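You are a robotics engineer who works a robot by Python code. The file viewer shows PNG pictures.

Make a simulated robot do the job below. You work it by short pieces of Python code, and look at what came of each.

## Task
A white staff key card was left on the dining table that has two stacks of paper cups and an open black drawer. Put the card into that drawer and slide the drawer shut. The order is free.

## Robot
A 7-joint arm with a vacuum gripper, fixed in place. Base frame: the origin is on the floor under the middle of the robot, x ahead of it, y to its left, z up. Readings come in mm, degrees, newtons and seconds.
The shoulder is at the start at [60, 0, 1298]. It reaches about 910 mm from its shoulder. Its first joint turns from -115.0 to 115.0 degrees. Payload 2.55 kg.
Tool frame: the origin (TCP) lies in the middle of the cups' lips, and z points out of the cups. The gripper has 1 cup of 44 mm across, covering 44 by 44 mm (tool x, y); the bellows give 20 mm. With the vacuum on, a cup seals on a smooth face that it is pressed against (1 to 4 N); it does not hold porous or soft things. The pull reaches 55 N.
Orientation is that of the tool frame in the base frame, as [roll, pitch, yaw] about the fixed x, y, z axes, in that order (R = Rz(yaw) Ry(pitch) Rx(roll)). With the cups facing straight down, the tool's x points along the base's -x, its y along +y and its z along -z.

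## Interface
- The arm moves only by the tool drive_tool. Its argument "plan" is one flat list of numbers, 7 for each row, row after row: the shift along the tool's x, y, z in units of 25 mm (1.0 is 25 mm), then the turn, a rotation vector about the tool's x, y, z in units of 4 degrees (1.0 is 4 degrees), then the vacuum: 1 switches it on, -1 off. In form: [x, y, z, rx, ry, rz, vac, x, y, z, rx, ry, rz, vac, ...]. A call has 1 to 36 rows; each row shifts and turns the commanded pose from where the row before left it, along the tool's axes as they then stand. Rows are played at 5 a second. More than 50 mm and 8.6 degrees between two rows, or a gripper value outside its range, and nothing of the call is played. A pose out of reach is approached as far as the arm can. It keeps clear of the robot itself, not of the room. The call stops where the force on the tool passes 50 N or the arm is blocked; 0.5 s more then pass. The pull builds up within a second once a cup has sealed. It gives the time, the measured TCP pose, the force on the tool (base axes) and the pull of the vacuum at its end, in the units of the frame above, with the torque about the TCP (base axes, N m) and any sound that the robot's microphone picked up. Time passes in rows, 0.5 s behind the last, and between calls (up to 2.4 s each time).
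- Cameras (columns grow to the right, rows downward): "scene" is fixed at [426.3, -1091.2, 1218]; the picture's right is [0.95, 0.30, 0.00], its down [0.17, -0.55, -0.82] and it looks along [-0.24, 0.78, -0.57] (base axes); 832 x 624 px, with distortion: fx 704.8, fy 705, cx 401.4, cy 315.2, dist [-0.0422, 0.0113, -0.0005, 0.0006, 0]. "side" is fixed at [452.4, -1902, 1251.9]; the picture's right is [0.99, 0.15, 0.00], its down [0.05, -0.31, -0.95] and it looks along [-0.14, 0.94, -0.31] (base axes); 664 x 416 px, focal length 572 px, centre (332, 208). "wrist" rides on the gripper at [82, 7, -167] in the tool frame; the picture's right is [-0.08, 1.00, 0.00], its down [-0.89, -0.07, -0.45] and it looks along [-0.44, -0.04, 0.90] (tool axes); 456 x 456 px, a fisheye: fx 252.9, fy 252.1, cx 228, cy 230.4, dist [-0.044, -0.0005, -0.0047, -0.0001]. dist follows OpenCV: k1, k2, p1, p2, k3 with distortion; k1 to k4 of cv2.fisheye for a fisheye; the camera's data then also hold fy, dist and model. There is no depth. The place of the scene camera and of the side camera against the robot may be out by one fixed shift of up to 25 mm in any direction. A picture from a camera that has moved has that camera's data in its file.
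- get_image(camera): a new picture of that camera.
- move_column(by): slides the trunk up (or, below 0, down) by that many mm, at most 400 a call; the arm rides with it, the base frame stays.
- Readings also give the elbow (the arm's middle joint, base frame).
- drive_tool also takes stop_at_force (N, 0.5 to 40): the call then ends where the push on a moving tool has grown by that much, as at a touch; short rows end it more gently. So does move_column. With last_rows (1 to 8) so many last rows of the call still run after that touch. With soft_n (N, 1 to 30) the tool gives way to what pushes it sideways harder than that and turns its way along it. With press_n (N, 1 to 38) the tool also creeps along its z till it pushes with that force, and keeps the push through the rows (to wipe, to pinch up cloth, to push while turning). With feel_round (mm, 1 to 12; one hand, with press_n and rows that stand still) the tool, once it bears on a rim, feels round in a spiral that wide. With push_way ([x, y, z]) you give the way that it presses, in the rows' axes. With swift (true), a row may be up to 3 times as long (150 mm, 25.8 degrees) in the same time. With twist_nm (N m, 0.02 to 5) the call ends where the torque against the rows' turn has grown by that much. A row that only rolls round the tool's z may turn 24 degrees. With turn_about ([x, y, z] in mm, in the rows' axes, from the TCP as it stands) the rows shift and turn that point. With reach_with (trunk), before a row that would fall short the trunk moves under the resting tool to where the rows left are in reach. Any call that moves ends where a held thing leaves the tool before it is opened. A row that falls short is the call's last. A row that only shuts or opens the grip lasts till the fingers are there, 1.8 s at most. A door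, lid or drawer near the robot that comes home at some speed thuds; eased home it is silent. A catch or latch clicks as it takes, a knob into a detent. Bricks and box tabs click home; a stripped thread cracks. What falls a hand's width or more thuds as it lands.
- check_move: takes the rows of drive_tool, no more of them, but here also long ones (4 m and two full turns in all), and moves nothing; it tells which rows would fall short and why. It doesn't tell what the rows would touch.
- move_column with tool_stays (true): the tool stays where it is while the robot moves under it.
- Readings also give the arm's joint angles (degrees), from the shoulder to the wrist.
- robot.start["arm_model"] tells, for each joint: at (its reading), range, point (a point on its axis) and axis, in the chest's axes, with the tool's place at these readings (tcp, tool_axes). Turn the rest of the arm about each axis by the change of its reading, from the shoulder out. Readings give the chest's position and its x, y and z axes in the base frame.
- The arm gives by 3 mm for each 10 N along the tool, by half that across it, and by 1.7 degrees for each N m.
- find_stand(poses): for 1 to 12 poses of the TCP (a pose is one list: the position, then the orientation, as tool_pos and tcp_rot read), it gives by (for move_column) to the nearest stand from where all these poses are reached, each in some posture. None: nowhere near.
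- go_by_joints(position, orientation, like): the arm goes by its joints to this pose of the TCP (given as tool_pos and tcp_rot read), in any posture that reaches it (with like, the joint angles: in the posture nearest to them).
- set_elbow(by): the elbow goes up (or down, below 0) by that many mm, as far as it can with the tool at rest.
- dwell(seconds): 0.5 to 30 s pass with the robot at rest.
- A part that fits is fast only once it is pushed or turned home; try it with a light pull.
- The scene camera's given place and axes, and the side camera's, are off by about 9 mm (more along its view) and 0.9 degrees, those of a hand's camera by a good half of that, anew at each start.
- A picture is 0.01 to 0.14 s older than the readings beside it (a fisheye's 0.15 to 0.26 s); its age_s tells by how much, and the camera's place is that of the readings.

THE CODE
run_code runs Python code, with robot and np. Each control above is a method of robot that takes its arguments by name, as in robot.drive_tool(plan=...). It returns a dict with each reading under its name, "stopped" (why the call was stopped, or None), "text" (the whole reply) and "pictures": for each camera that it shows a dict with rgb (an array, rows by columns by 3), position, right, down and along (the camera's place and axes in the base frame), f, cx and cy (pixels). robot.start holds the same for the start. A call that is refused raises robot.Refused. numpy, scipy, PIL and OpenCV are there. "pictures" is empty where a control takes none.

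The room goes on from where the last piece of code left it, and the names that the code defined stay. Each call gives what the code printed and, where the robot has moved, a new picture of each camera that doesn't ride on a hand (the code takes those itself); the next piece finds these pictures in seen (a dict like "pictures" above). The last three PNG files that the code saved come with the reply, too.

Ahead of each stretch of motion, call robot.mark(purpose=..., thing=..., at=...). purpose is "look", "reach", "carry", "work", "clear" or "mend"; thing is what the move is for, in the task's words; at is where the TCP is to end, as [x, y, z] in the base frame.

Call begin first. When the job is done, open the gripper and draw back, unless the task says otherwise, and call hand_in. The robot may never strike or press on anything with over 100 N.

Request:
begin()

```text
The code runs in /workdir/runs/start0.
t: 0.0
tool_pos: [182.0, -315.8, 953.1]
tcp_rot: [-179.9, 0.0, 180.0]
contact_force: [-0.1, -0.2, 0.3]
torque: [0.01, -0.03, -0.02]
pull: 0.0
joint angles: [68.9, 14.4, 41.6, 102.4, 0.0, 21.5, -68.8]
elbow: [128.9, -175.1, 1510.0]
trunk travel left (down, up): [-850.0, 140.0]
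chest position: [-0.1, -0.1, 1297.8]
chest axes: [[1.0, -0.0004, 0.0002], [0.0004, 1.0, 0.0002], [-0.0002, -0.0002, 1.0]]
at 0 s; pictures: scene, side
```

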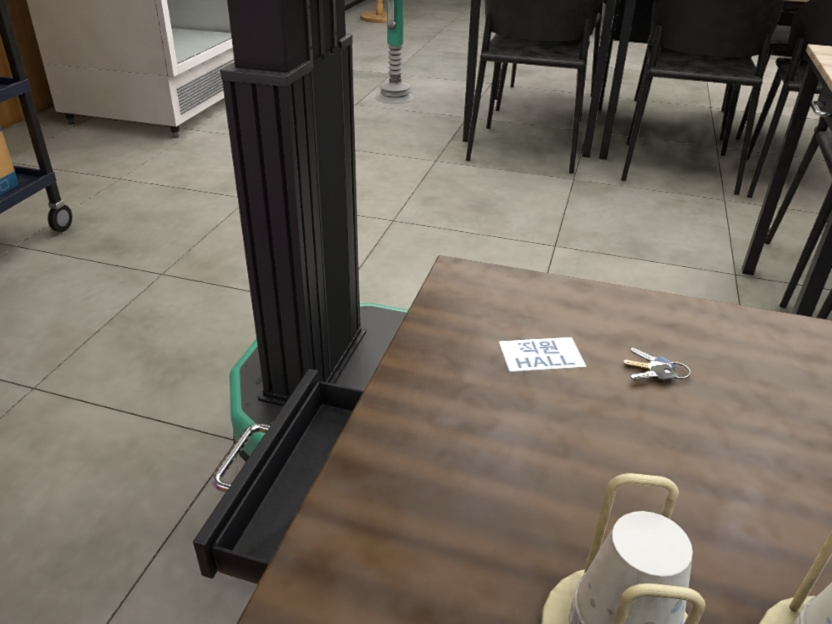

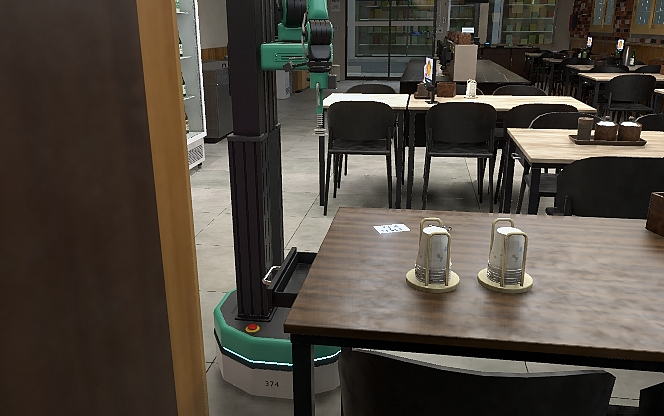

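```python
import numpy as np, cv2, json
from PIL import Image
s=robot.start
for k,v in s.items():
    if k not in('pictures',): print(k,':',v)
P={}
for c in ['scene','side','wrist']:
    r=robot.get_image(camera=c)
    p=r['pictures'][c]; P[c]=p
    print(c,{k:v for k,v in p.items() if k!='rgb'})
    Image.fromarray(p['rgb']).save(f'{c}0.png')
im=Image.fromarray(P['wrist']['rgb']).resize((1368,1368),Image.LANCZOS); im.save('wrist0x.png')
```

```text
stopped : None
text : t: 0.0
tool_pos: [182.0, -315.8, 953.1]
tcp_rot: [-179.9, 0.0, 180.0]
contact_force: [-0.1, -0.2, 0.3]
torque: [0.01, -0.03, -0.02]
pull: 0.0
joint angles: [68.9, 14.4, 41.6, 102.4, 0.0, 21.5, -68.8]
elbow: [128.9, -175.1, 1510.0]
trunk travel left (down, up): [-850.0, 140.0]
chest position: [-0.1, -0.1, 1297.8]
chest axes: [[1.0, -0.0004, 0.0002], [0.0004, 1.0, 0.0002], [-0.0002, -0.0002, 1.0]]
t : 0.0
tool_pos : [182.0, -315.8, 953.1]
tcp_rot : [-179.9, 0.0, 180.0]
contact_force : [-0.1, -0.2, 0.3]
torque : [0.01, -0.03, -0.02]
pull : 0.0
joint angles : [68.9, 14.4, 41.6, 102.4, 0.0, 21.5, -68.8]
elbow : [128.9, -175.1, 1510.0]
trunk travel left (down, up) : [-850.0, 140.0]
chest position : [-0.1, -0.1, 1297.8]
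chest axes : [[1.0, -0.0004, 0.0002], [0.0004, 1.0, 0.0002], [-0.0002, -0.0002, 1.0]]
arm_model : {'at': [68.87, 14.41, 41.64, 102.42, -0.01, 21.53, -68.84], 'range': [[-112.0, 112.0], [-18.0, 155.0], [-26.0, 95.0], [2.0, 147.0], [-164.0, 164.0], [-115.0, 55.0], [-172.0, 172.0]], 'point': [[60.3, 0.3, -99.8], [60.3, 0.3, 0.2], [74.4, -36.1, 152.1], [128.5, -176.1, 210.1], [153.8, -241.7, 129.1], [182.2, -315.4, -70.9], [182.2, -315.4, -140.9]], 'axis': [[-0.0002, -0.0002, -1.0], [0.9328, 0.3604, -0.0003], [0.9328, 0.3604, -0.0003], [0.9328, 0.3604, -0.0003], [0.1321, -0.3425, -0.9302], [0.9328, 0.3605, -0.0003], [-0.0002, -0.0003, -1.0]], 'slides': [False, False, False, False, False, False, False], 'tcp': [182.2, -315.5, -343.9], 'tool_axes': [[-1.0, 0.0004, 0.0002], [0.0004, 1.0, -0.0003], [-0.0002, -0.0003, -1.0]]}
scene {'position': array([  426.3, -1091.2,  1218. ]), 'right': array([0.955 , 0.2967, 0.    ]), 'down': array([ 0.1697, -0.5461, -0.8203]), 'along': array([-0.2434,  0.7834, -0.5719]), 'f': 704.8, 'cx': 401.4, 'cy': 315.2, 'fy': 705.0, 'dist': array([-0.0422,  0.0113, -0.0005,  0.0006,  0.    ]), 'model': 'radial', 'age_s': 0.107}
side {'position': array([  452.4, -1902. ,  1251.9]), 'right': array([0.9888, 0.1492, 0.    ]), 'down': array([ 0.0461, -0.3054, -0.9511]), 'along': array([-0.1419,  0.9405, -0.3088]), 'f': 571.5, 'cx': 332.0, 'cy': 208.0, 'age_s': 0.121}
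wrist {'position': array([ 101.3, -308.7, 1120.9]), 'right': array([ 8.000e-02,  9.968e-01, -8.000e-04]), 'down': array([ 0.8918, -0.0713,  0.4466]), 'along': array([ 0.4451, -0.0365, -0.8947]), 'f': 252.9, 'cx': 228.0, 'cy': 230.4, 'fy': 252.1, 'dist': array([-0.044 , -0.0005, -0.0047, -0.0001]), 'model': 'fisheye', 'age_s': 0.223}
at 0 s; pictures: side0.png, wrist0.png, wrist0x.png
```

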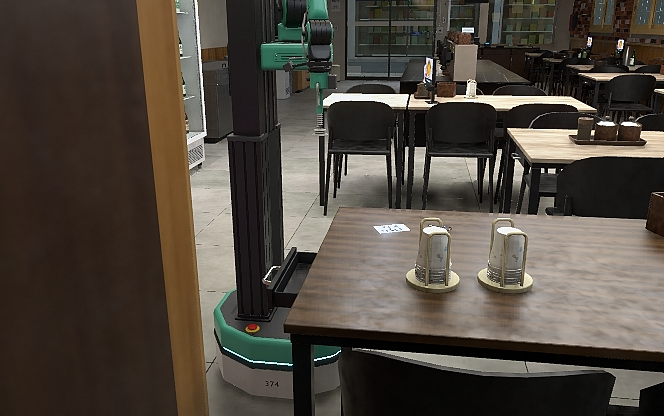

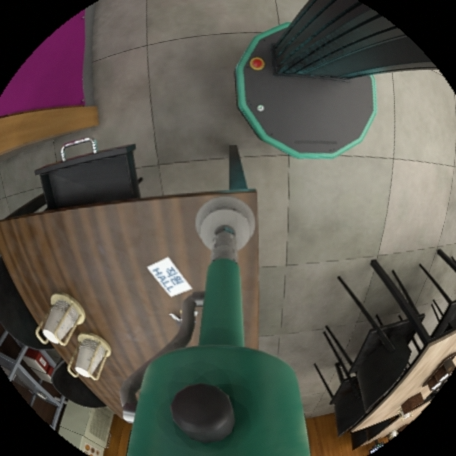

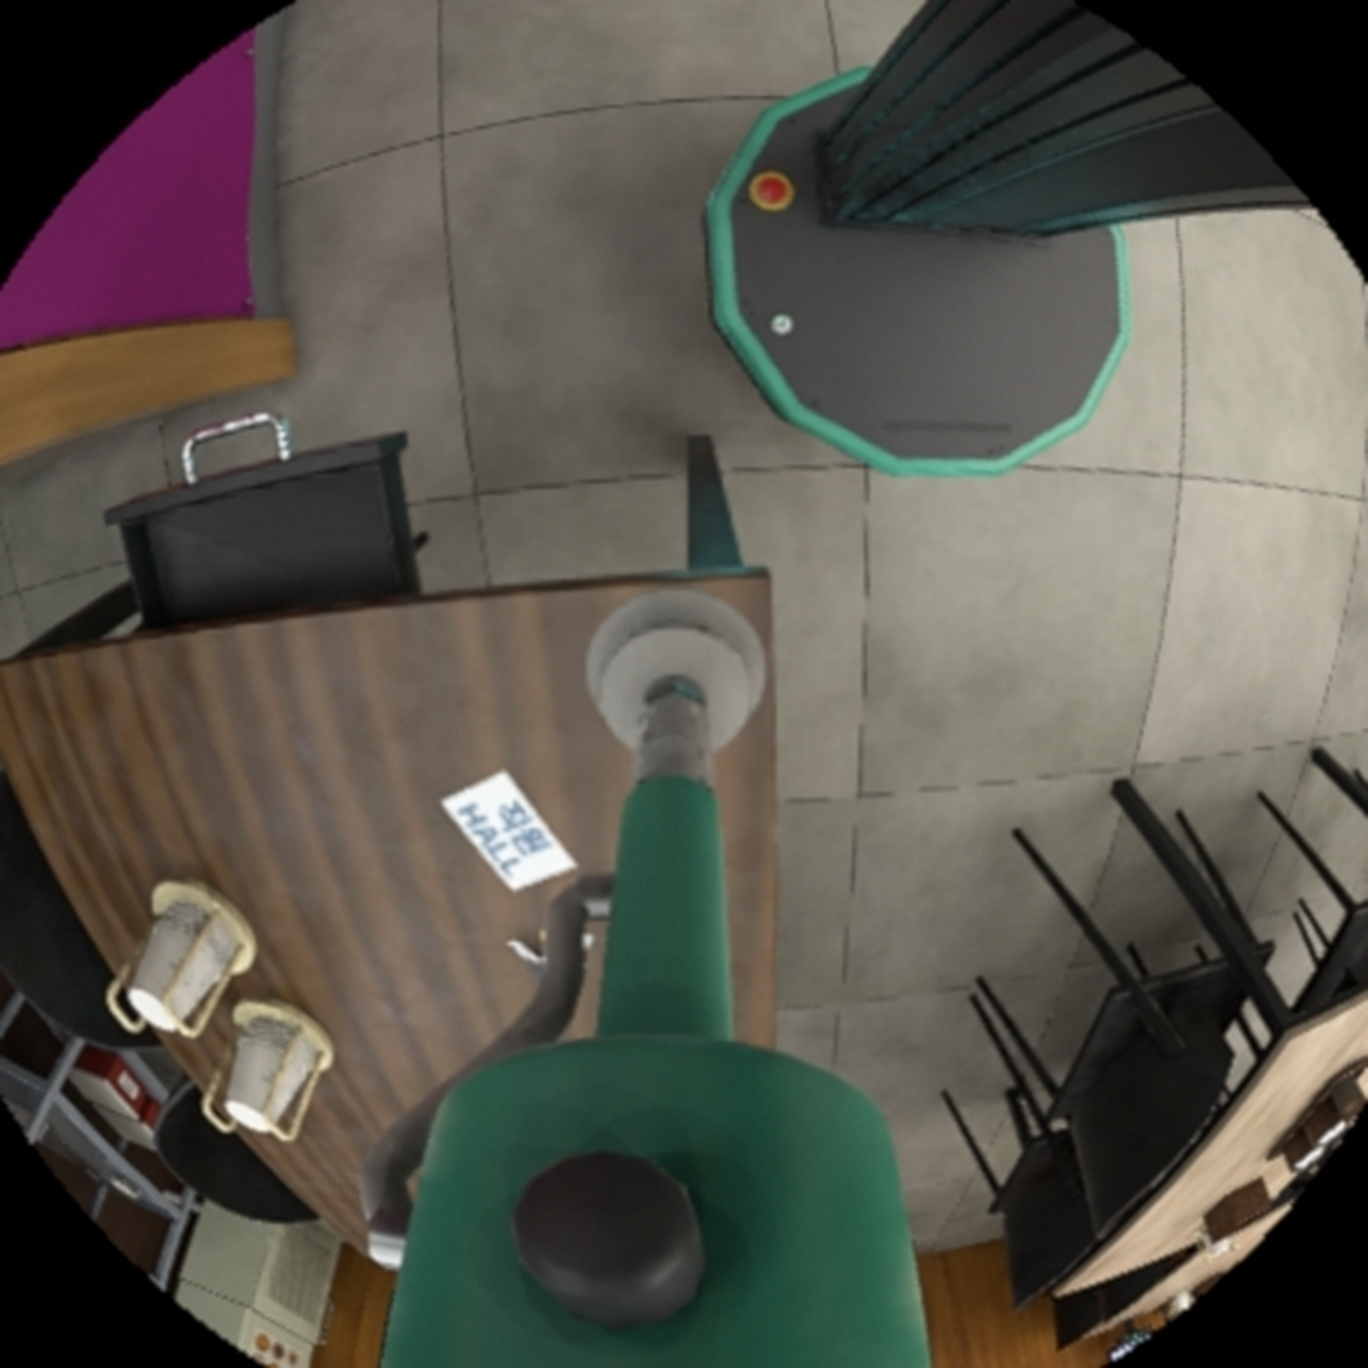

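```python
from scipy.spatial.transform import Rotation as Rot
from scipy.optimize import least_squares
from PIL import ImageDraw
def Rc(p): return np.array([p['right'],p['down'],p['along']],float)
def K(p): return np.array([[p['f'],0,p['cx']],[0,p.get('fy',p['f']),p['cy']],[0,0,1.]])
def proj(p,X):
    X=np.atleast_2d(np.array(X,float)); c=(X-p['position'])@Rc(p).T
    if p.get('model')=='fisheye':
        r=np.hypot(c[:,0],c[:,1]); th=np.arctan2(r,c[:,2]); k=p['dist']
        td=th*(1+k[0]*th**2+k[1]*th**4+k[2]*th**6+k[3]*th**8)
        return np.c_[p['f']*td*c[:,0]/r+p['cx'],p['fy']*td*c[:,1]/r+p['cy']]
    d=np.array(p.get('dist',np.zeros(5)),float)
    return cv2.projectPoints(c,np.zeros(3),np.zeros(3),K(p),d)[0][:,0]
def ray(p,uv):
    uv=np.array(uv,float).reshape(1,1,2)
    if p.get('model')=='fisheye':
        x=(uv[0,0,0]-p['cx'])/p['f']; y=(uv[0,0,1]-p['cy'])/p['fy']; td=np.hypot(x,y); k=p['dist']; th=td
        for _ in range(30): th=td/(1+k[0]*th**2+k[1]*th**4+k[2]*th**6+k[3]*th**8)
        v=np.array([np.sin(th)*x/td,np.sin(th)*y/td,np.cos(th)])
    else:
        n=cv2.undistortPoints(uv,K(p),np.array(p.get('dist',np.zeros(5)),float))[0,0]; v=np.array([n[0],n[1],1.])
    v=Rc(p).T@v; return v/np.linalg.norm(v)
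def onz(p,uv,z):
    d=ray(p,uv); return p['position']+d*(z-p['position'][2])/d[2]
def tri(obs):
    A=np.zeros((3,3)); b=np.zeros(3)
    for p,uv in obs:
        d=ray(p,uv); M=np.eye(3)-np.outer(d,d); A+=M; b+=M@p['position']
    X=np.linalg.solve(A,b)
    return X,[float(np.round(np.linalg.norm(proj(p,X)[0]-uv),1)) for p,uv in obs]
def crop(p,box,s,name,gamma=1.0,step=10,pts=None):
    rgb=p['rgb']
    if gamma!=1: rgb=(255*(rgb/255.)**gamma).astype(np.uint8)
    x0,y0,x1,y1=box
    im=Image.fromarray(rgb).crop(box).resize(((x1-x0)*s,(y1-y0)*s),Image.BICUBIC)
    d=ImageDraw.Draw(im)
    for x in range((x0//step+1)*step,x1,step):
        X=(x-x0+.5)*s; d.line([X,0,X,8],fill='yellow'); d.text((X-8,10),str(x),fill='yellow')
    for y in range((y0//step+1)*step,y1,step):
        Y=(y-y0+.5)*s; d.line([0,Y,8,Y],fill='yellow'); d.text((10,Y-5),str(y),fill='yellow')
    if pts is not None:
        for u,v in pts:
            X=(u-x0+.5)*s; Y=(v-y0+.5)*s; d.ellipse([X-3,Y-3,X+3,Y+3],outline='red')
    im.save(name)
np.set_printoptions(precision=1,suppress=True)
crop(P['scene'],(170,340,420,624),4,'a.png',0.6,20)
crop(P['wrist'],(0,120,270,320),5,'b.png',0.7,20)
crop(P['side'],(240,190,440,350),6,'c.png',0.6,20)
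```

```text
at 0 s; pictures: a.png, b.png, c.png
```

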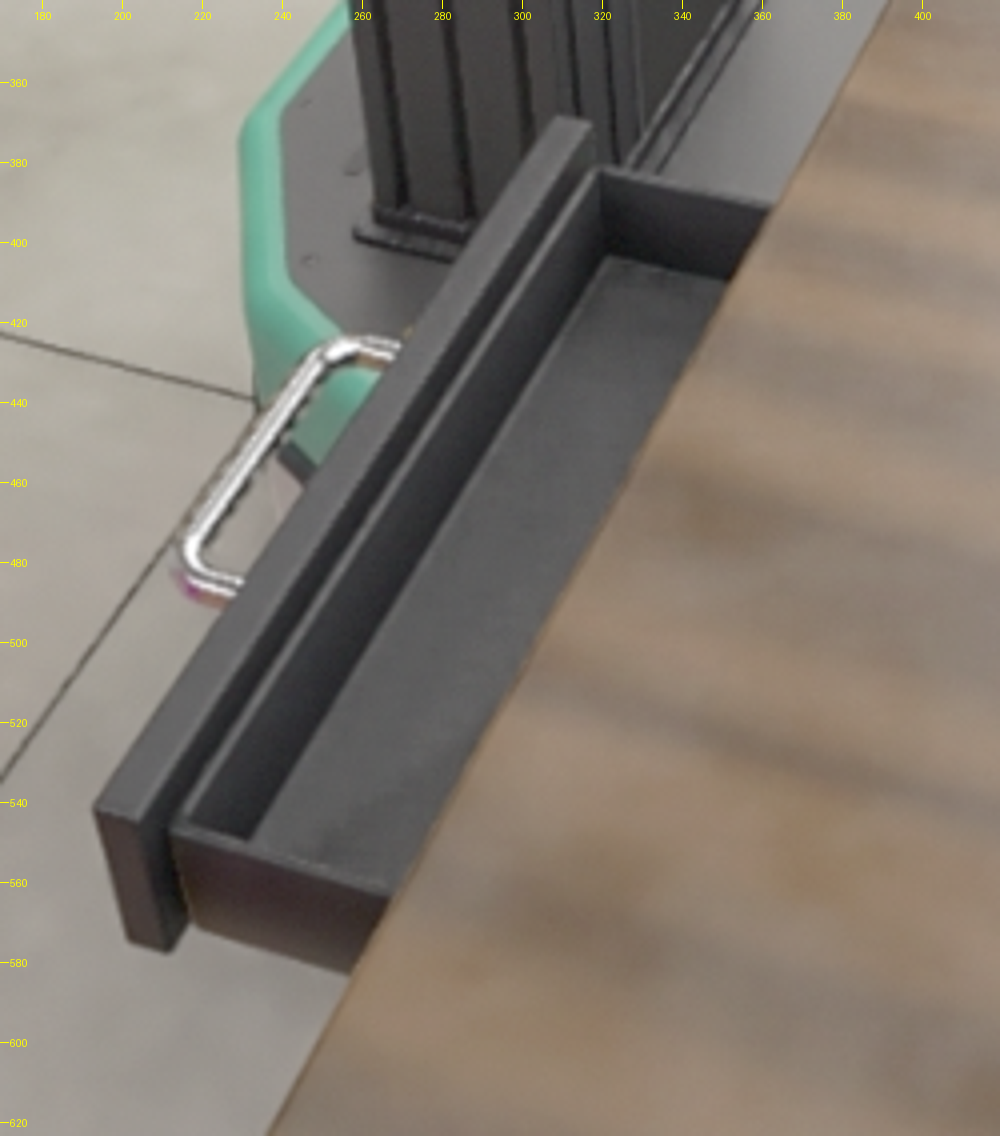

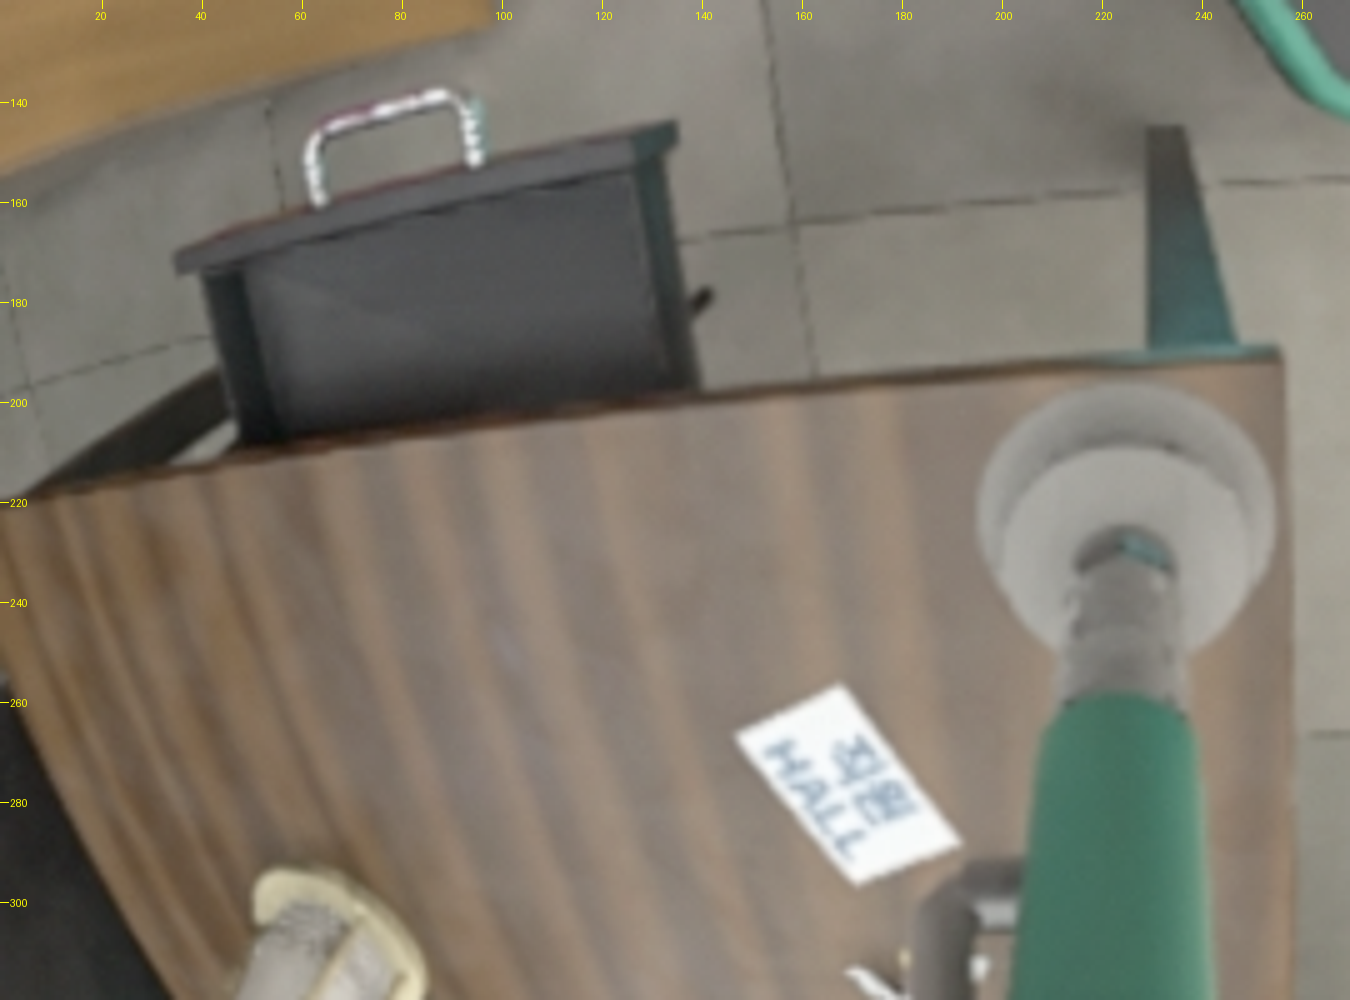

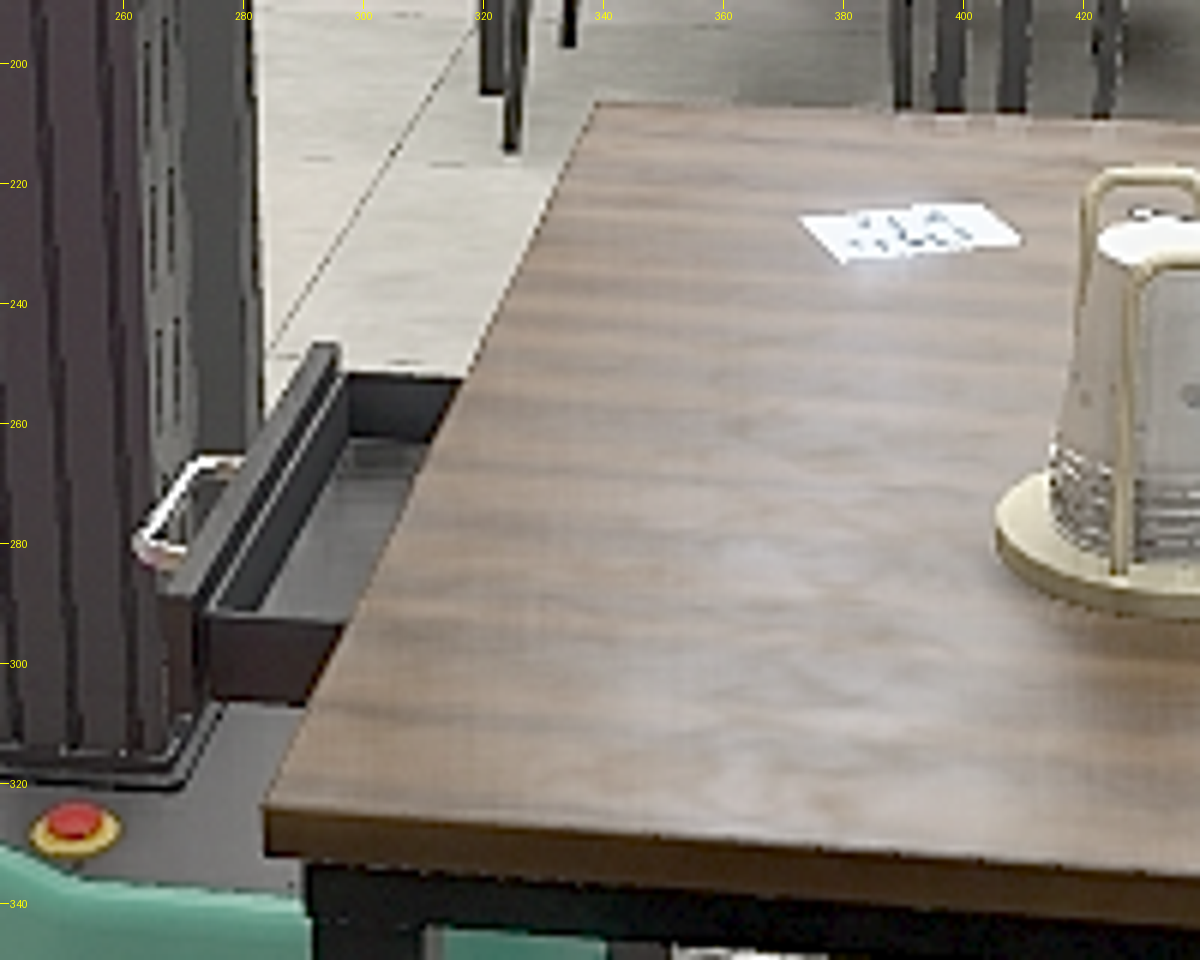

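```python
crop(P['scene'],(420,240,620,390),6,'a.png',1,20)
crop(P['scene'],(350,0,450,120),8,'b.png',1,10,pts=proj(P['scene'],[s['tool_pos']]))
crop(P['side'],(250,0,370,150),7,'c.png',0.7,10,pts=proj(P['side'],[s['tool_pos']]))
print(proj(P['scene'],[s['tool_pos']]),proj(P['side'],[s['tool_pos']]),proj(P['wrist'],[s['tool_pos']]))
```

```text
[[398.7 102.6]] [[321.2 133.1]] [[227.3 227.1]]
at 0 s; pictures: a.png, b.png, c.png
```

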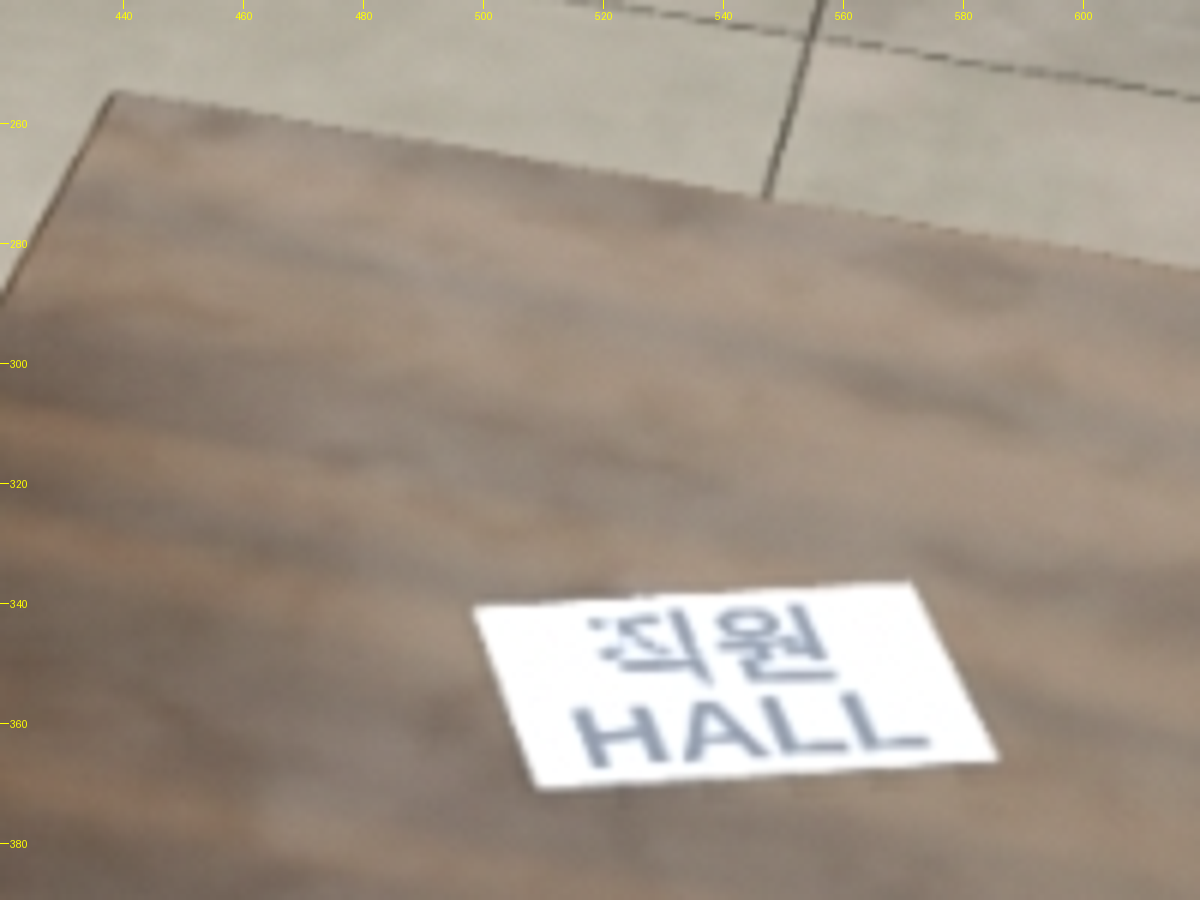

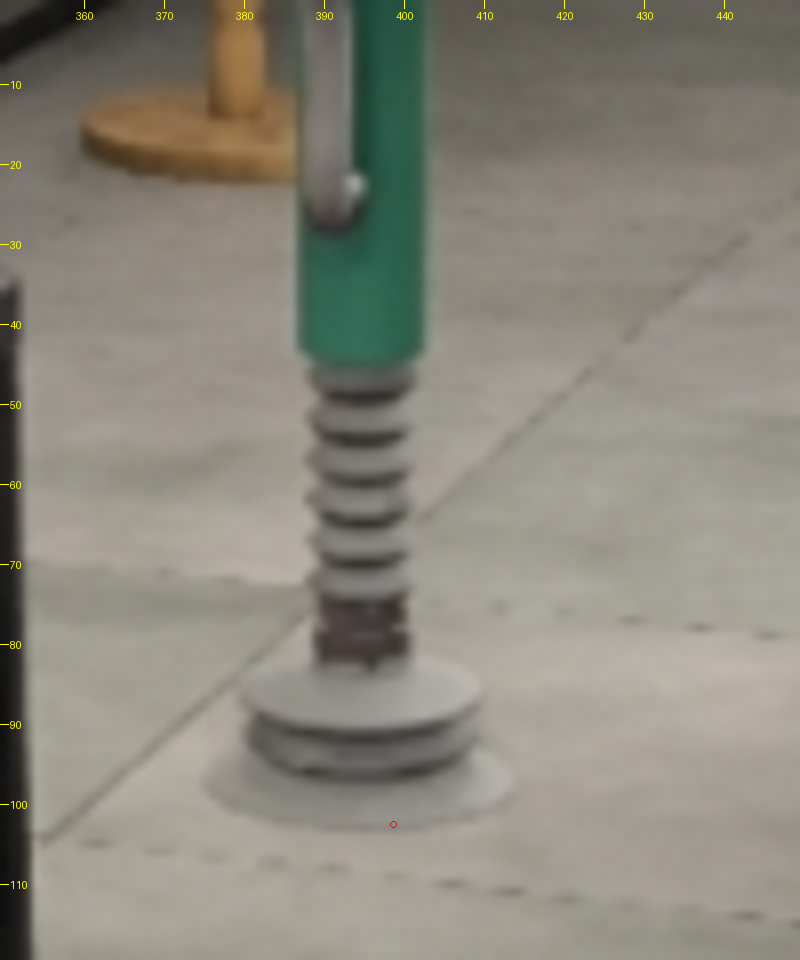

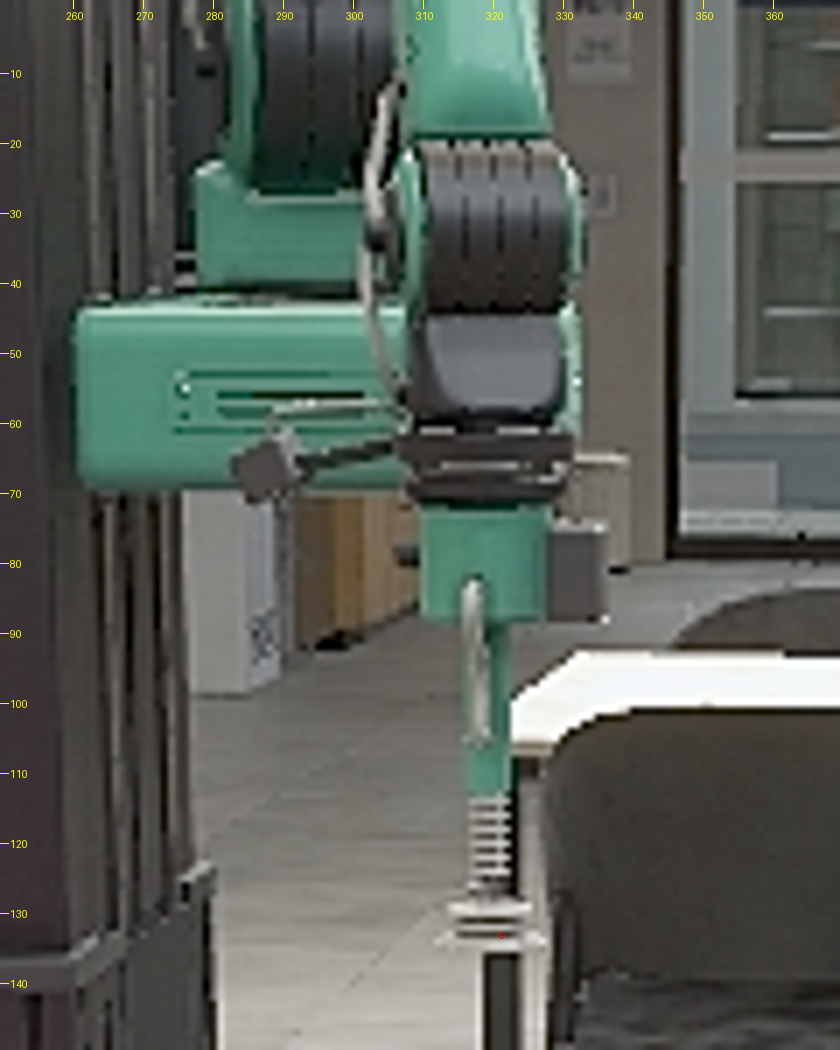

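```python
def tool_R(r): return Rot.from_euler('xyz',r['tcp_rot'],degrees=True).as_matrix()
views={'scene':(P['scene'],None),'side':(P['side'],None),'w0':(P['wrist'],tool_R(s))}
obs={
'cTL':{'scene':(498.1,340.4),'side':(372.6,225.5),'w0':(167.3,256.0)},
'cTR':{'scene':(571.5,336.2),'side':(403.3,223.0),'w0':(191.8,288.1)},
'cBR':{'scene':(586.0,366.2),'side':(410,229.8),'w0':(170.6,296.7)},
'cBL':{'scene':(508.8,371.2),'side':(380,233.3),'w0':(146.0,266.5)},
'tc':{'scene':(438.5,254.5),'side':(338.7,206.3),'w0':(255.7,191.5)},
'fFo':{'scene':(308.5,368.3),'side':(291.3,246.5),'w0':(126,146.8)},
'fFi':{'scene':(317,369.5),'side':(296,246.7),'w0':(126.5,152)},
'fNo':{'scene':(192.7,540.7),'side':(266.3,288.5),'w0':(34.5,170.5)},
'fNi':{'scene':(204,544),'side':(271.5,289),'w0':(35,174.3)},
'hF':{'scene':(252,427.5),'side':(273,266.5),'w0':(90.5,139)},
'hN':{'scene':(217,481),'side':(263,280.5),'w0':(62.5,147.5)},
'estop':{'side':(252,326.3),'w0':(256.9,63)},
}
known=[('scene',np.array(s['tool_pos']),(394.3,96.8)),('side',np.array(s['tool_pos']),(319.5,133.7)),('w0',np.array(s['tool_pos']),(224.5,223.5))]
def corr(name,c):
    p,Rt=views[name]; q=dict(p)
    if Rt is None:
        k=c[0:6] if name.startswith('scene') else c[6:12]
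        q['position']=p['position']+k[:3]+c[18:21]; dR=Rot.from_rotvec(np.radians(k[3:])).as_matrix()
    else:
        k=c[12:18]; q['position']=p['position']+Rt@k[:3]; dR=Rot.from_rotvec(Rt@np.radians(k[3:])).as_matrix()
    for a in('right','down','along'): q[a]=dR@p[a]
    return q
sig=np.array([6,6,6,.6,.6,.6]*2+[3.5,3.5,3.5,.35,.35,.35]+[10,10,10])
def BA(extra=None,show=True):
    names=list(obs)
    X0=np.array([tri([(views[v][0],uv) for v,uv in obs[n].items()])[0] for n in names])
    def res(x):
        c=x[:21]; X=dict(zip(names,x[21:].reshape(-1,3))); V={v:corr(v,c) for v in views}
        r=[c/sig]
        for n in names:
            for v,uv in obs[n].items(): r.append((proj(V[v],X[n])[0]-uv)/0.7)
        for v,Xk,uv in known: r.append((proj(V[v],Xk)[0]-uv)/0.8)
        zs=np.array([X[n][2] for n in('cTL','cTR','cBR','cBL','tc')]); r.append((zs-zs.mean())/0.7)
        zs=np.array([X[n][2] for n in('fFo','fFi','fNo','fNi')]); r.append((zs-zs.mean())/0.7)
        if extra: r.append(np.array(extra(X)))
        return np.concatenate(r)
    o=least_squares(res,np.r_[np.zeros(21),X0.ravel()],loss='soft_l1')
    c=o.x[:21]; X=dict(zip(names,o.x[21:].reshape(-1,3))); V={v:corr(v,c) for v in views}
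    sd=np.sqrt(np.diag(np.linalg.inv(o.jac.T@o.jac)))[21:].reshape(-1,3)
    if show:
        print('c',c,'cost',o.cost)
        for n,e in zip(names,sd): print(n,X[n],e,{v:float(np.round(np.linalg.norm(proj(V[v],X[n])[0]-uv),1)) for v,uv in obs[n].items()})
    return c,X,V
c,X,V=BA()
print([round(np.linalg.norm(X[a]-X[b]),1) for a,b in[('cTL','cTR'),('cTR','cBR'),('cBR','cBL'),('cBL','cTL')]])
print('card',np.mean([X[n] for n in('cTL','cTR','cBR','cBL')],0))
```

```text
c [ 1.4 -0.3 -1.4  0.1 -0.3  0.  -0.4  0.8 -0.3  0.2  0.3 -0.1 -0.9  2.6
 -4.8  0.2  0.  -0.   2.6  1.4 -5.4] cost 7.660870717793115
cTL [ 346.6 -442.5  728. ] [2.  2.3 2.2] {'scene': 0.4, 'side': 0.5, 'w0': 0.7}
cTR [ 426.5 -408.1  727.9] [2.4 2.3 2.2] {'scene': 0.1, 'side': 0.5, 'w0': 0.1}
cBR [ 447.6 -458.8  727.8] [2.6 2.5 2.2] {'scene': 0.2, 'side': 0.2, 'w0': 0.5}
cBL [ 368.5 -493.3  727.8] [2.2 2.5 2.2] {'scene': 0.2, 'side': 0.6, 'w0': 0.3}
tc [ 231.6 -272.5  727.6] [1.5 2.  2.2] {'scene': 0.2, 'side': 0.7, 'w0': 0.2}
fFo [ 134.3 -501.3  680.3] [1.9 2.5 2.5] {'scene': 0.0, 'side': 0.4, 'w0': 0.3}
fFi [ 145.2 -501.   680.5] [1.9 2.5 2.5] {'scene': 0.3, 'side': 0.4, 'w0': 0.3}
fNo [ 132.7 -761.   680.3] [2.7 4.1 2.6] {'scene': 0.2, 'side': 0.1, 'w0': 0.7}
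fNi [ 144.1 -760.9  680.2] [2.7 4.1 2.6] {'scene': 0.0, 'side': 0.3, 'w0': 0.3}
hF [ 103.3 -591.7  657.8] [2.3 3.1 2.9] {'scene': 0.3, 'side': 0.7, 'w0': 0.2}
hN [ 103.8 -672.8  656.4] [2.5 3.6 3. ] {'scene': 0.3, 'side': 1.5, 'w0': 0.0}
estop [ -83.7 -197.7  252.1] [4.7 5.6 7.4] {'side': 0.0, 'w0': 0.0}
[np.float64(87.1), np.float64(54.9), np.float64(86.3), np.float64(55.3)]
card [ 397.3 -450.7  727.9]
at 0 s; pictures: none, as the robot has not moved
```

```python
def onx(p,uv,x):
    d=ray(p,uv); return p['position']+d*(x-p['position'][0])/d[0]
def ony(p,uv,y):
    d=ray(p,uv); return p['position']+d*(y-p['position'][1])/d[1]
print('floor far corner',tri([(V['scene'],(321.5,403.5)),(V['side'],(297.5,262.5))]), onx(V['scene'],(321.5,403.5),150))
print('top inner far corner',tri([(V['scene'],(320,383.5)),(V['side'],(297,252))]))
print('near outer top',tri([(V['scene'],(212.5,546.5)),(V['side'],(273.5,292)),(V['w0'],(40,175))]))
print('front bottom near',ony(V['scene'],(201.5,574.5),-761),ony(V['scene'],(211.5,577.7),-761),'far',onx(V['w0'],(135,143.5),134))
print('table edge',[onz(V['scene'],uv,728) for uv in[(391.5,340),(361.5,392),(300,505),(236.5,623)]],[onz(V['side'],(283,323.5),728)],[onz(V['w0'],uv,728) for uv in[(200,194.5),(140,200),(60,210.5)]])
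print('leg foot',onz(V['w0'],(229,144.5),0),onz(V['w0'],(236.5,144.5),0))
print('post',onz(V['w0'],(98,108),0),onz(V['w0'],(98,125),0))
print('keys',onz(V['scene'],(625,362),728),onz(V['scene'],(690,372),728))
print('cups',tri([(V['scene'],(652,543)),(V['side'],(436,230))]))
am=s['arm_model']
def fk(q,zc=1297.8):
    R=np.eye(3); t=np.zeros(3); pts=[]
    for a,p0,ax,qq in zip(am['at'],am['point'],am['axis'],q):
        p0=np.array(p0); pts.append(R@p0+t+[0,0,zc])
        Ri=Rot.from_rotvec(np.array(ax)/np.linalg.norm(ax)*np.radians(qq-a)).as_matrix()
        t=R@(p0-Ri@p0)+t; R=R@Ri
    return R@np.array(am['tcp'])+t+[0,0,zc],R@np.array(am['tool_axes']).T,pts
lo,hi=np.array(am['range']).T
def ik(pos,Rt,zc,q0):
    def f(q):
        p,R,_=fk(q,zc); return np.r_[p-pos,300*Rot.from_matrix(R@Rt.T).as_rotvec(),0.005*(q-q0)]
    o=least_squares(f,np.clip(q0,lo+.1,hi-.1),bounds=(lo,hi)); return o.x,np.linalg.norm(o.fun[:6])
def Rdown(yaw,tx=0,ty=0):
    # yaw as read; tx: cup leans toward +x, ty: cup leans toward -y
    R=Rot.from_euler('xyz',[180,0,yaw],degrees=True).as_matrix()
    return Rot.from_rotvec(np.radians([-ty,-tx,0])).as_matrix()@R
q0=np.array([70,60,20,50,0,45,-90.])
for dz in(-150,-180,-210):
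    print(dz)
    for n,p,R in[('card',[397,-451,722],Rdown(180)),('above',[397,-451,770],Rdown(180)),('over',[190,-570,750],Rdown(246.6)),('in',[190,-570,630],Rdown(246.6)),
      ('push0',[95,-545,645],Rdown(246.6,25,10)),('push1',[235,-545,645],Rdown(246.6,25,10))]:
        q,e=ik(np.array(p,float),R,1297.8+dz,q0); print('  ',n,q,round(e,1))
print(robot.find_stand(poses=[[397,-451,722,180,0,180],[397,-451,770,180,0,180],[190,-570,750,180,0,246.6-360],[190,-570,630,180,0,246.6-360]]))
```

```text
floor far corner (array([ 152.2, -512.1,  639. ]), [0.5, 0.2]) [ 150.  -506.4  633.2]
top inner far corner (array([ 151. , -509.5,  668.2]), [0.6, 0.2])
near outer top (array([ 148.2, -754.3,  669.5]), [1.0, 0.4, 0.7])
front bottom near [ 132.2 -761.   629.4] [ 142.9 -761.   629.1] far [ 134.  -494.1  649.2]
table edge [array([ 230.7, -478.3,  728. ]), array([ 228.7, -573.1,  728. ]), array([ 228.4, -728.9,  728. ]), array([ 228.7, -845.5,  728. ])] [array([ 227.2, -994.6,  728. ])] [array([ 229.6, -364.6,  728. ]), array([ 228.6, -472.1,  728. ]), array([ 227.6, -663.2,  728. ])]
leg foot [ 237.7 -317.3    0. ] [ 240.2 -284.2    0. ]
post [ -41.5 -923.9    0. ] [  44.9 -935.4    0. ]
keys [ 488.1 -438.9  728. ] [ 556.9 -435.4  728. ]
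cups (array([ 500.5, -778.1,  844.8]), [1.6, 0.5])
-150
   card [ 53.3  68.1  18.4  45.5   0.   48.  -53.3] 0.0
   above [ 53.3  60.5  19.2  50.1   0.   50.2 -53.3] 0.0
   over [  77.2   70.7   14.    41.1    0.    54.2 -143.8] 0.0
   in [  77.2  107.1  -12.7   30.6    0.    55.  -143.8] 1.0
   push0 [  99.1   81.2    6.9   61.1 -130.1  -35.3  -28.3] 0.0
   push1 [  82.1   70.8   58.1    2.    34.    41.4 -172. ] 11.8
-180
   card [ 53.3  63.2  19.1  48.5   0.   49.2 -53.3] 0.0
   above [ 53.3  56.5  19.2  52.3   0.   52.1 -53.3] 0.0
   over [  77.2   67.2   11.3   46.5    0.    55.  -143.8] 0.0
   in [  77.2   91.2    5.7   29.1    0.    54.  -143.8] 0.0
   push0 [  99.1   75.4    7.9   65.6 -130.4  -35.5  -28. ] 0.0
   push1 [  82.3   62.5   65.1    2.    33.9   42.4 -172. ] 8.7
-210
   card [ 53.3  58.8  19.3  51.    0.   50.9 -53.3] 0.0
   above [ 53.3  52.9  18.7  54.    0.   54.4 -53.3] 0.0
   over [  77.2   72.1   -8.9   61.8    0.    55.  -143.8] 0.0
   in [  77.2   82.8   10.1   34.     0.    53.1 -143.8] 0.0
   push0 [  99.1   70.     8.6   69.5 -131.2  -36.   -26.9] 0.0
   push1 [  82.7   54.9   71.1    2.    33.9   43.8 -172. ] 4.7
{'stopped': None, 'text': 'by: None', 'by': None, 'pictures': {}}
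at 0 s; pictures: scene, side
```

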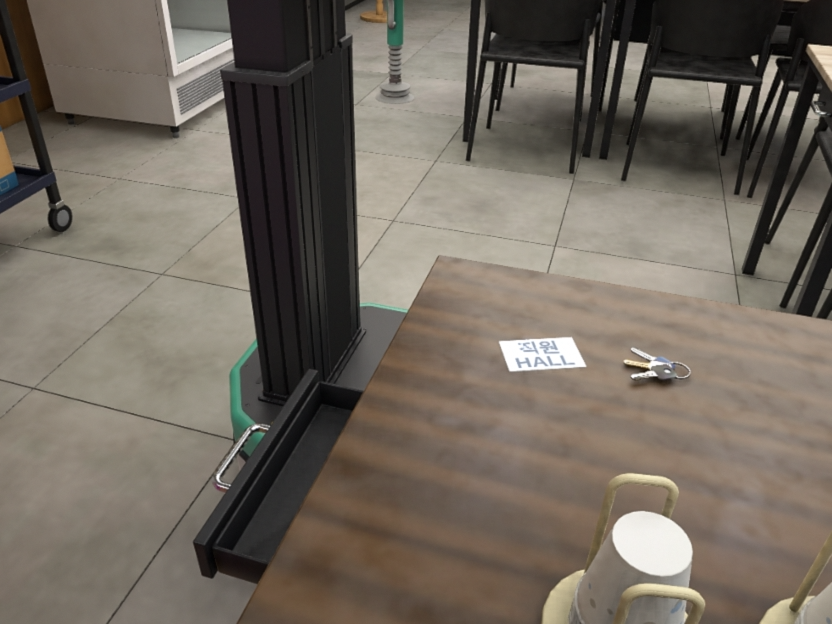

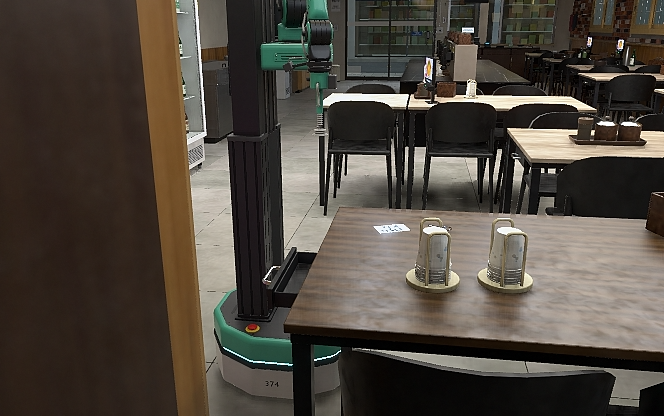

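```python
def pose(p,R): return [float(v) for v in p]+[float(v) for v in Rot.from_matrix(R).as_euler('xyz',degrees=True)]
def fs(L): return robot.find_stand(poses=[pose(p,R) for p,R in L])['by']
for n,p,R in[('card',[397,-451,722],Rdown(180)),('above',[397,-451,770],Rdown(180)),
 ('over',[190,-570,750],Rdown(246.6)),('over180',[190,-570,750],Rdown(180)),('over560',[190,-560,750],Rdown(246.6)),('over550',[190,-550,750],Rdown(246.6)),
 ('in',[190,-570,630],Rdown(246.6)),('in180',[190,-570,630],Rdown(180)),('in560',[190,-560,630],Rdown(246.6)),('in550',[190,-550,630],Rdown(246.6)),
 ('in lean3',[190,-570,630],Rdown(246.6,0,3)),('in lean5',[190,-570,630],Rdown(246.6,0,5)),('over lean5',[190,-570,750],Rdown(246.6,0,5)),
 ('push0',[95,-545,645],Rdown(180,25,10)),('push1',[235,-545,645],Rdown(180,25,10))]:
    print(n,fs([(p,R)]))
```

```text
card -200.0
above -200.0
over -200.0
over180 -200.0
over560 -200.0
over550 -200.0
in -300.0
in180 -300.0
in560 -300.0
in550 -300.0
in lean3 -400.0
in lean5 -400.0
over lean5 -200.0
push0 -400.0
push1 -400.0
at 0 s; pictures: scene, side
```

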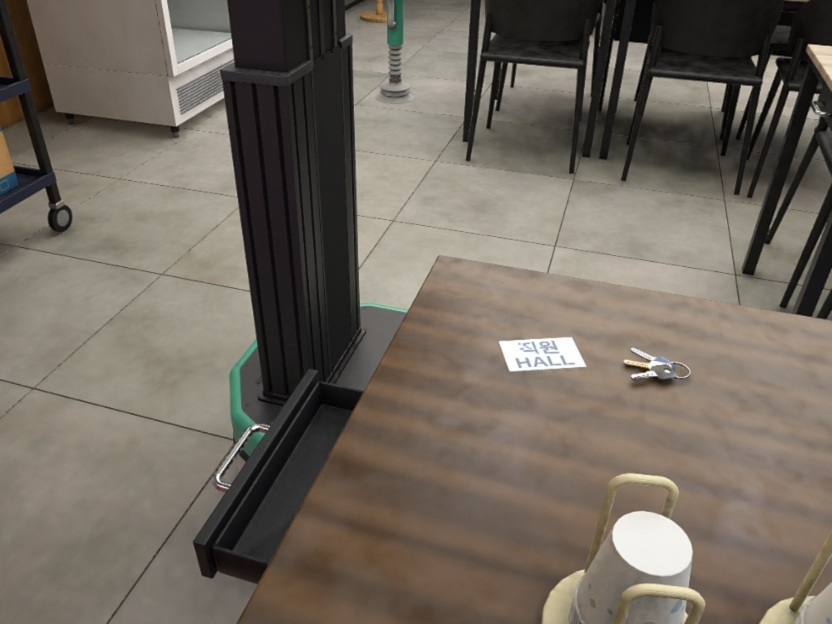

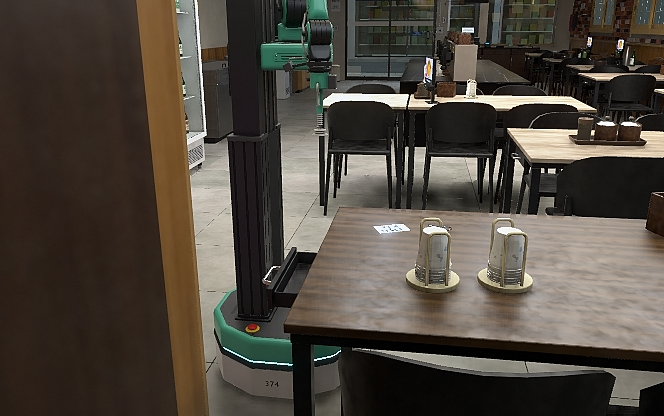

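```python
from scipy.spatial.transform import Slerp
def rows_from(p0,R0,poses,vac):
    out=[]; p=np.array(p0,float); R=R0
    for i,(p1,R1) in enumerate(poses):
        p1=np.array(p1,float)
        d=R.T@(p1-p)/25; w=np.degrees(Rot.from_matrix(R.T@R1).as_rotvec())/4
        v=vac[i] if hasattr(vac,'__len__') else vac
        out+= [float(x) for x in d]+[float(x) for x in w]+[float(v)]
        p,R=p1,R1
    return out
p0=np.array(s['tool_pos']); R0=tool_R(s)
for dz in(160,185,210):
  for y in(-560,-570):
    W=[([397,-451,768],Rdown(180)),([397,-451,720],Rdown(180)),([397,-451,755],Rdown(180)),([189,y,750],Rdown(246.6)),([189,y,690],Rdown(246.6)),([189,y,628],Rdown(246.6)),([185,y,705],Rdown(240)),
       ([120,-550,715],Rdown(210,10,3)),([90,-545,650],Rdown(190,22,5)),([225,-545,648],Rdown(190,22,5))]
    W=[(np.array(p,float)+[0,0,dz],R) for p,R in W]
    print(dz,y,robot.check_move(plan=rows_from(p0,R0,W,-1))['text'])
```

```text
160 -560 every row is in reach
160 -570 every row is in reach
185 -560 every row is in reach
185 -570 every row is in reach
210 -560 every row is in reach
210 -570 every row is in reach
at 0 s; pictures: scene, side
```

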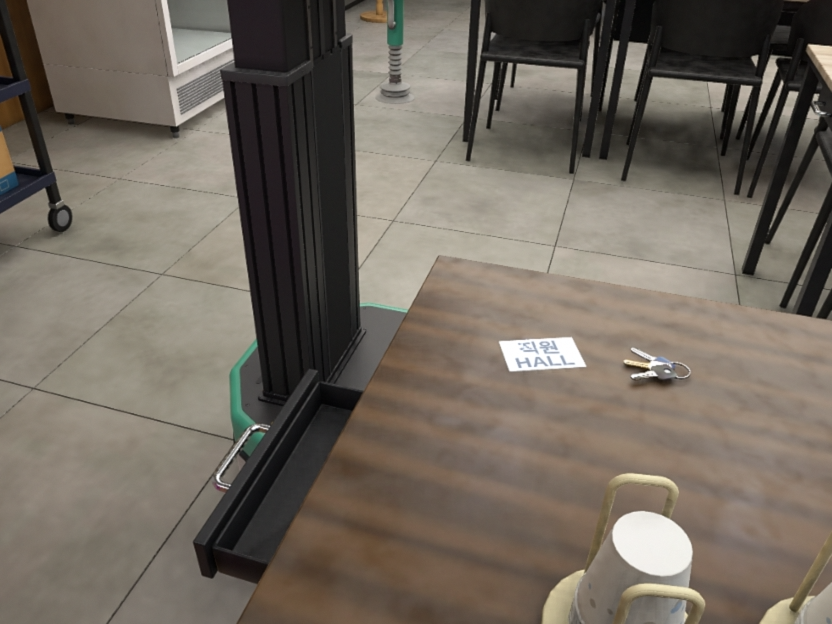

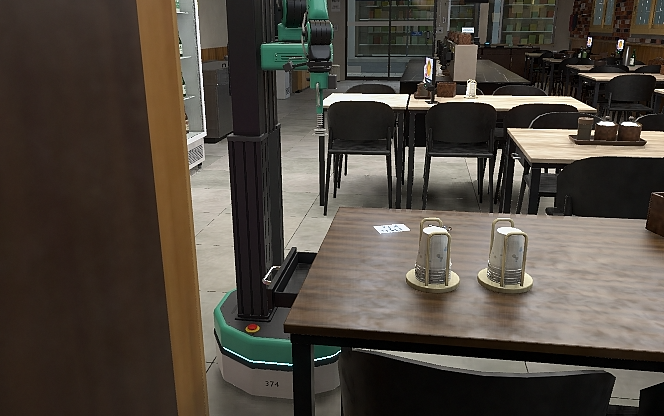

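```python
def ease(n):
    t=np.linspace(0,1,n+1)[1:]; return 0.5-0.5*np.cos(np.pi*t)
def line(pa,Ra,pb,Rb,n):
    sl=Slerp([0,1],Rot.from_matrix([Ra,Rb])); pa=np.array(pa,float); pb=np.array(pb,float)
    return [(pa+(pb-pa)*u,sl(min(u,1)).as_matrix()) for u in ease(n)]
def brief(r):
    print({k:r.get(k) for k in('t','stopped','tool_pos','tcp_rot','contact_force','torque','pull','joint angles','chest position')})
    for l in r['text'].split('\n'):
        if not any(l.startswith(k) for k in('t:','tool_pos','tcp_rot','contact_force','torque','pull','joint angles','chest','elbow','trunk')): print('  >',l)
def snap(name,r,cam='wrist'):
    p=robot.get_image(camera=cam)['pictures'][cam]; views[name]=(p,tool_R(r) if cam=='wrist' else None); return p
robot.mark(purpose='reach',thing='white staff key card',at=[397,-451,728])
r=robot.drive_tool(plan=rows_from(p0,R0,line(p0,R0,[397,-451,953],Rdown(180),10),-1)); brief(r)
r1=r; snap('w1',r)
assert r['stopped'] is None
r=robot.move_column(by=-185); brief(r)
r2=r; snap('w2',r); snap('scene2',r,'scene')
for n,f in(('w1','a.png'),('w2','b.png')):
    q=corr(n,c); crop(views[n][0],(0,0,456,456),3,f,0.8,20,pts=proj(q,[X[k] for k in X]))
```

```text
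{'t': 3.2, 'stopped': None, 'tool_pos': [398.1, -450.5, 954.3], 'tcp_rot': [-179.9, 0.0, 180.0], 'contact_force': [-0.3, -0.6, 0.1], 'torque': [-0.02, 0.01, -0.01], 'pull': 0.1, 'joint angles': [53.1, 55.4, 19.5, 52.9, 0.0, 52.2, -53.1], 'chest position': [1.2, -1.0, 1298.8]}
  > joints allow a turn about the tool's z of: [220.0, -120.0]
{'t': 6.1, 'stopped': None, 'tool_pos': [396.7, -450.7, 769.9], 'tcp_rot': [180.0, 0.0, 180.0], 'contact_force': [0.0, -0.8, 0.4], 'torque': [-0.01, -0.01, 0.01], 'pull': 0.2, 'joint angles': [53.2, 55.2, 20.7, 51.9, 0.0, 52.2, -53.1], 'chest position': [0.6, -0.5, 1114.6]}
at 6 s; pictures: scene, side, a.png, b.png
```

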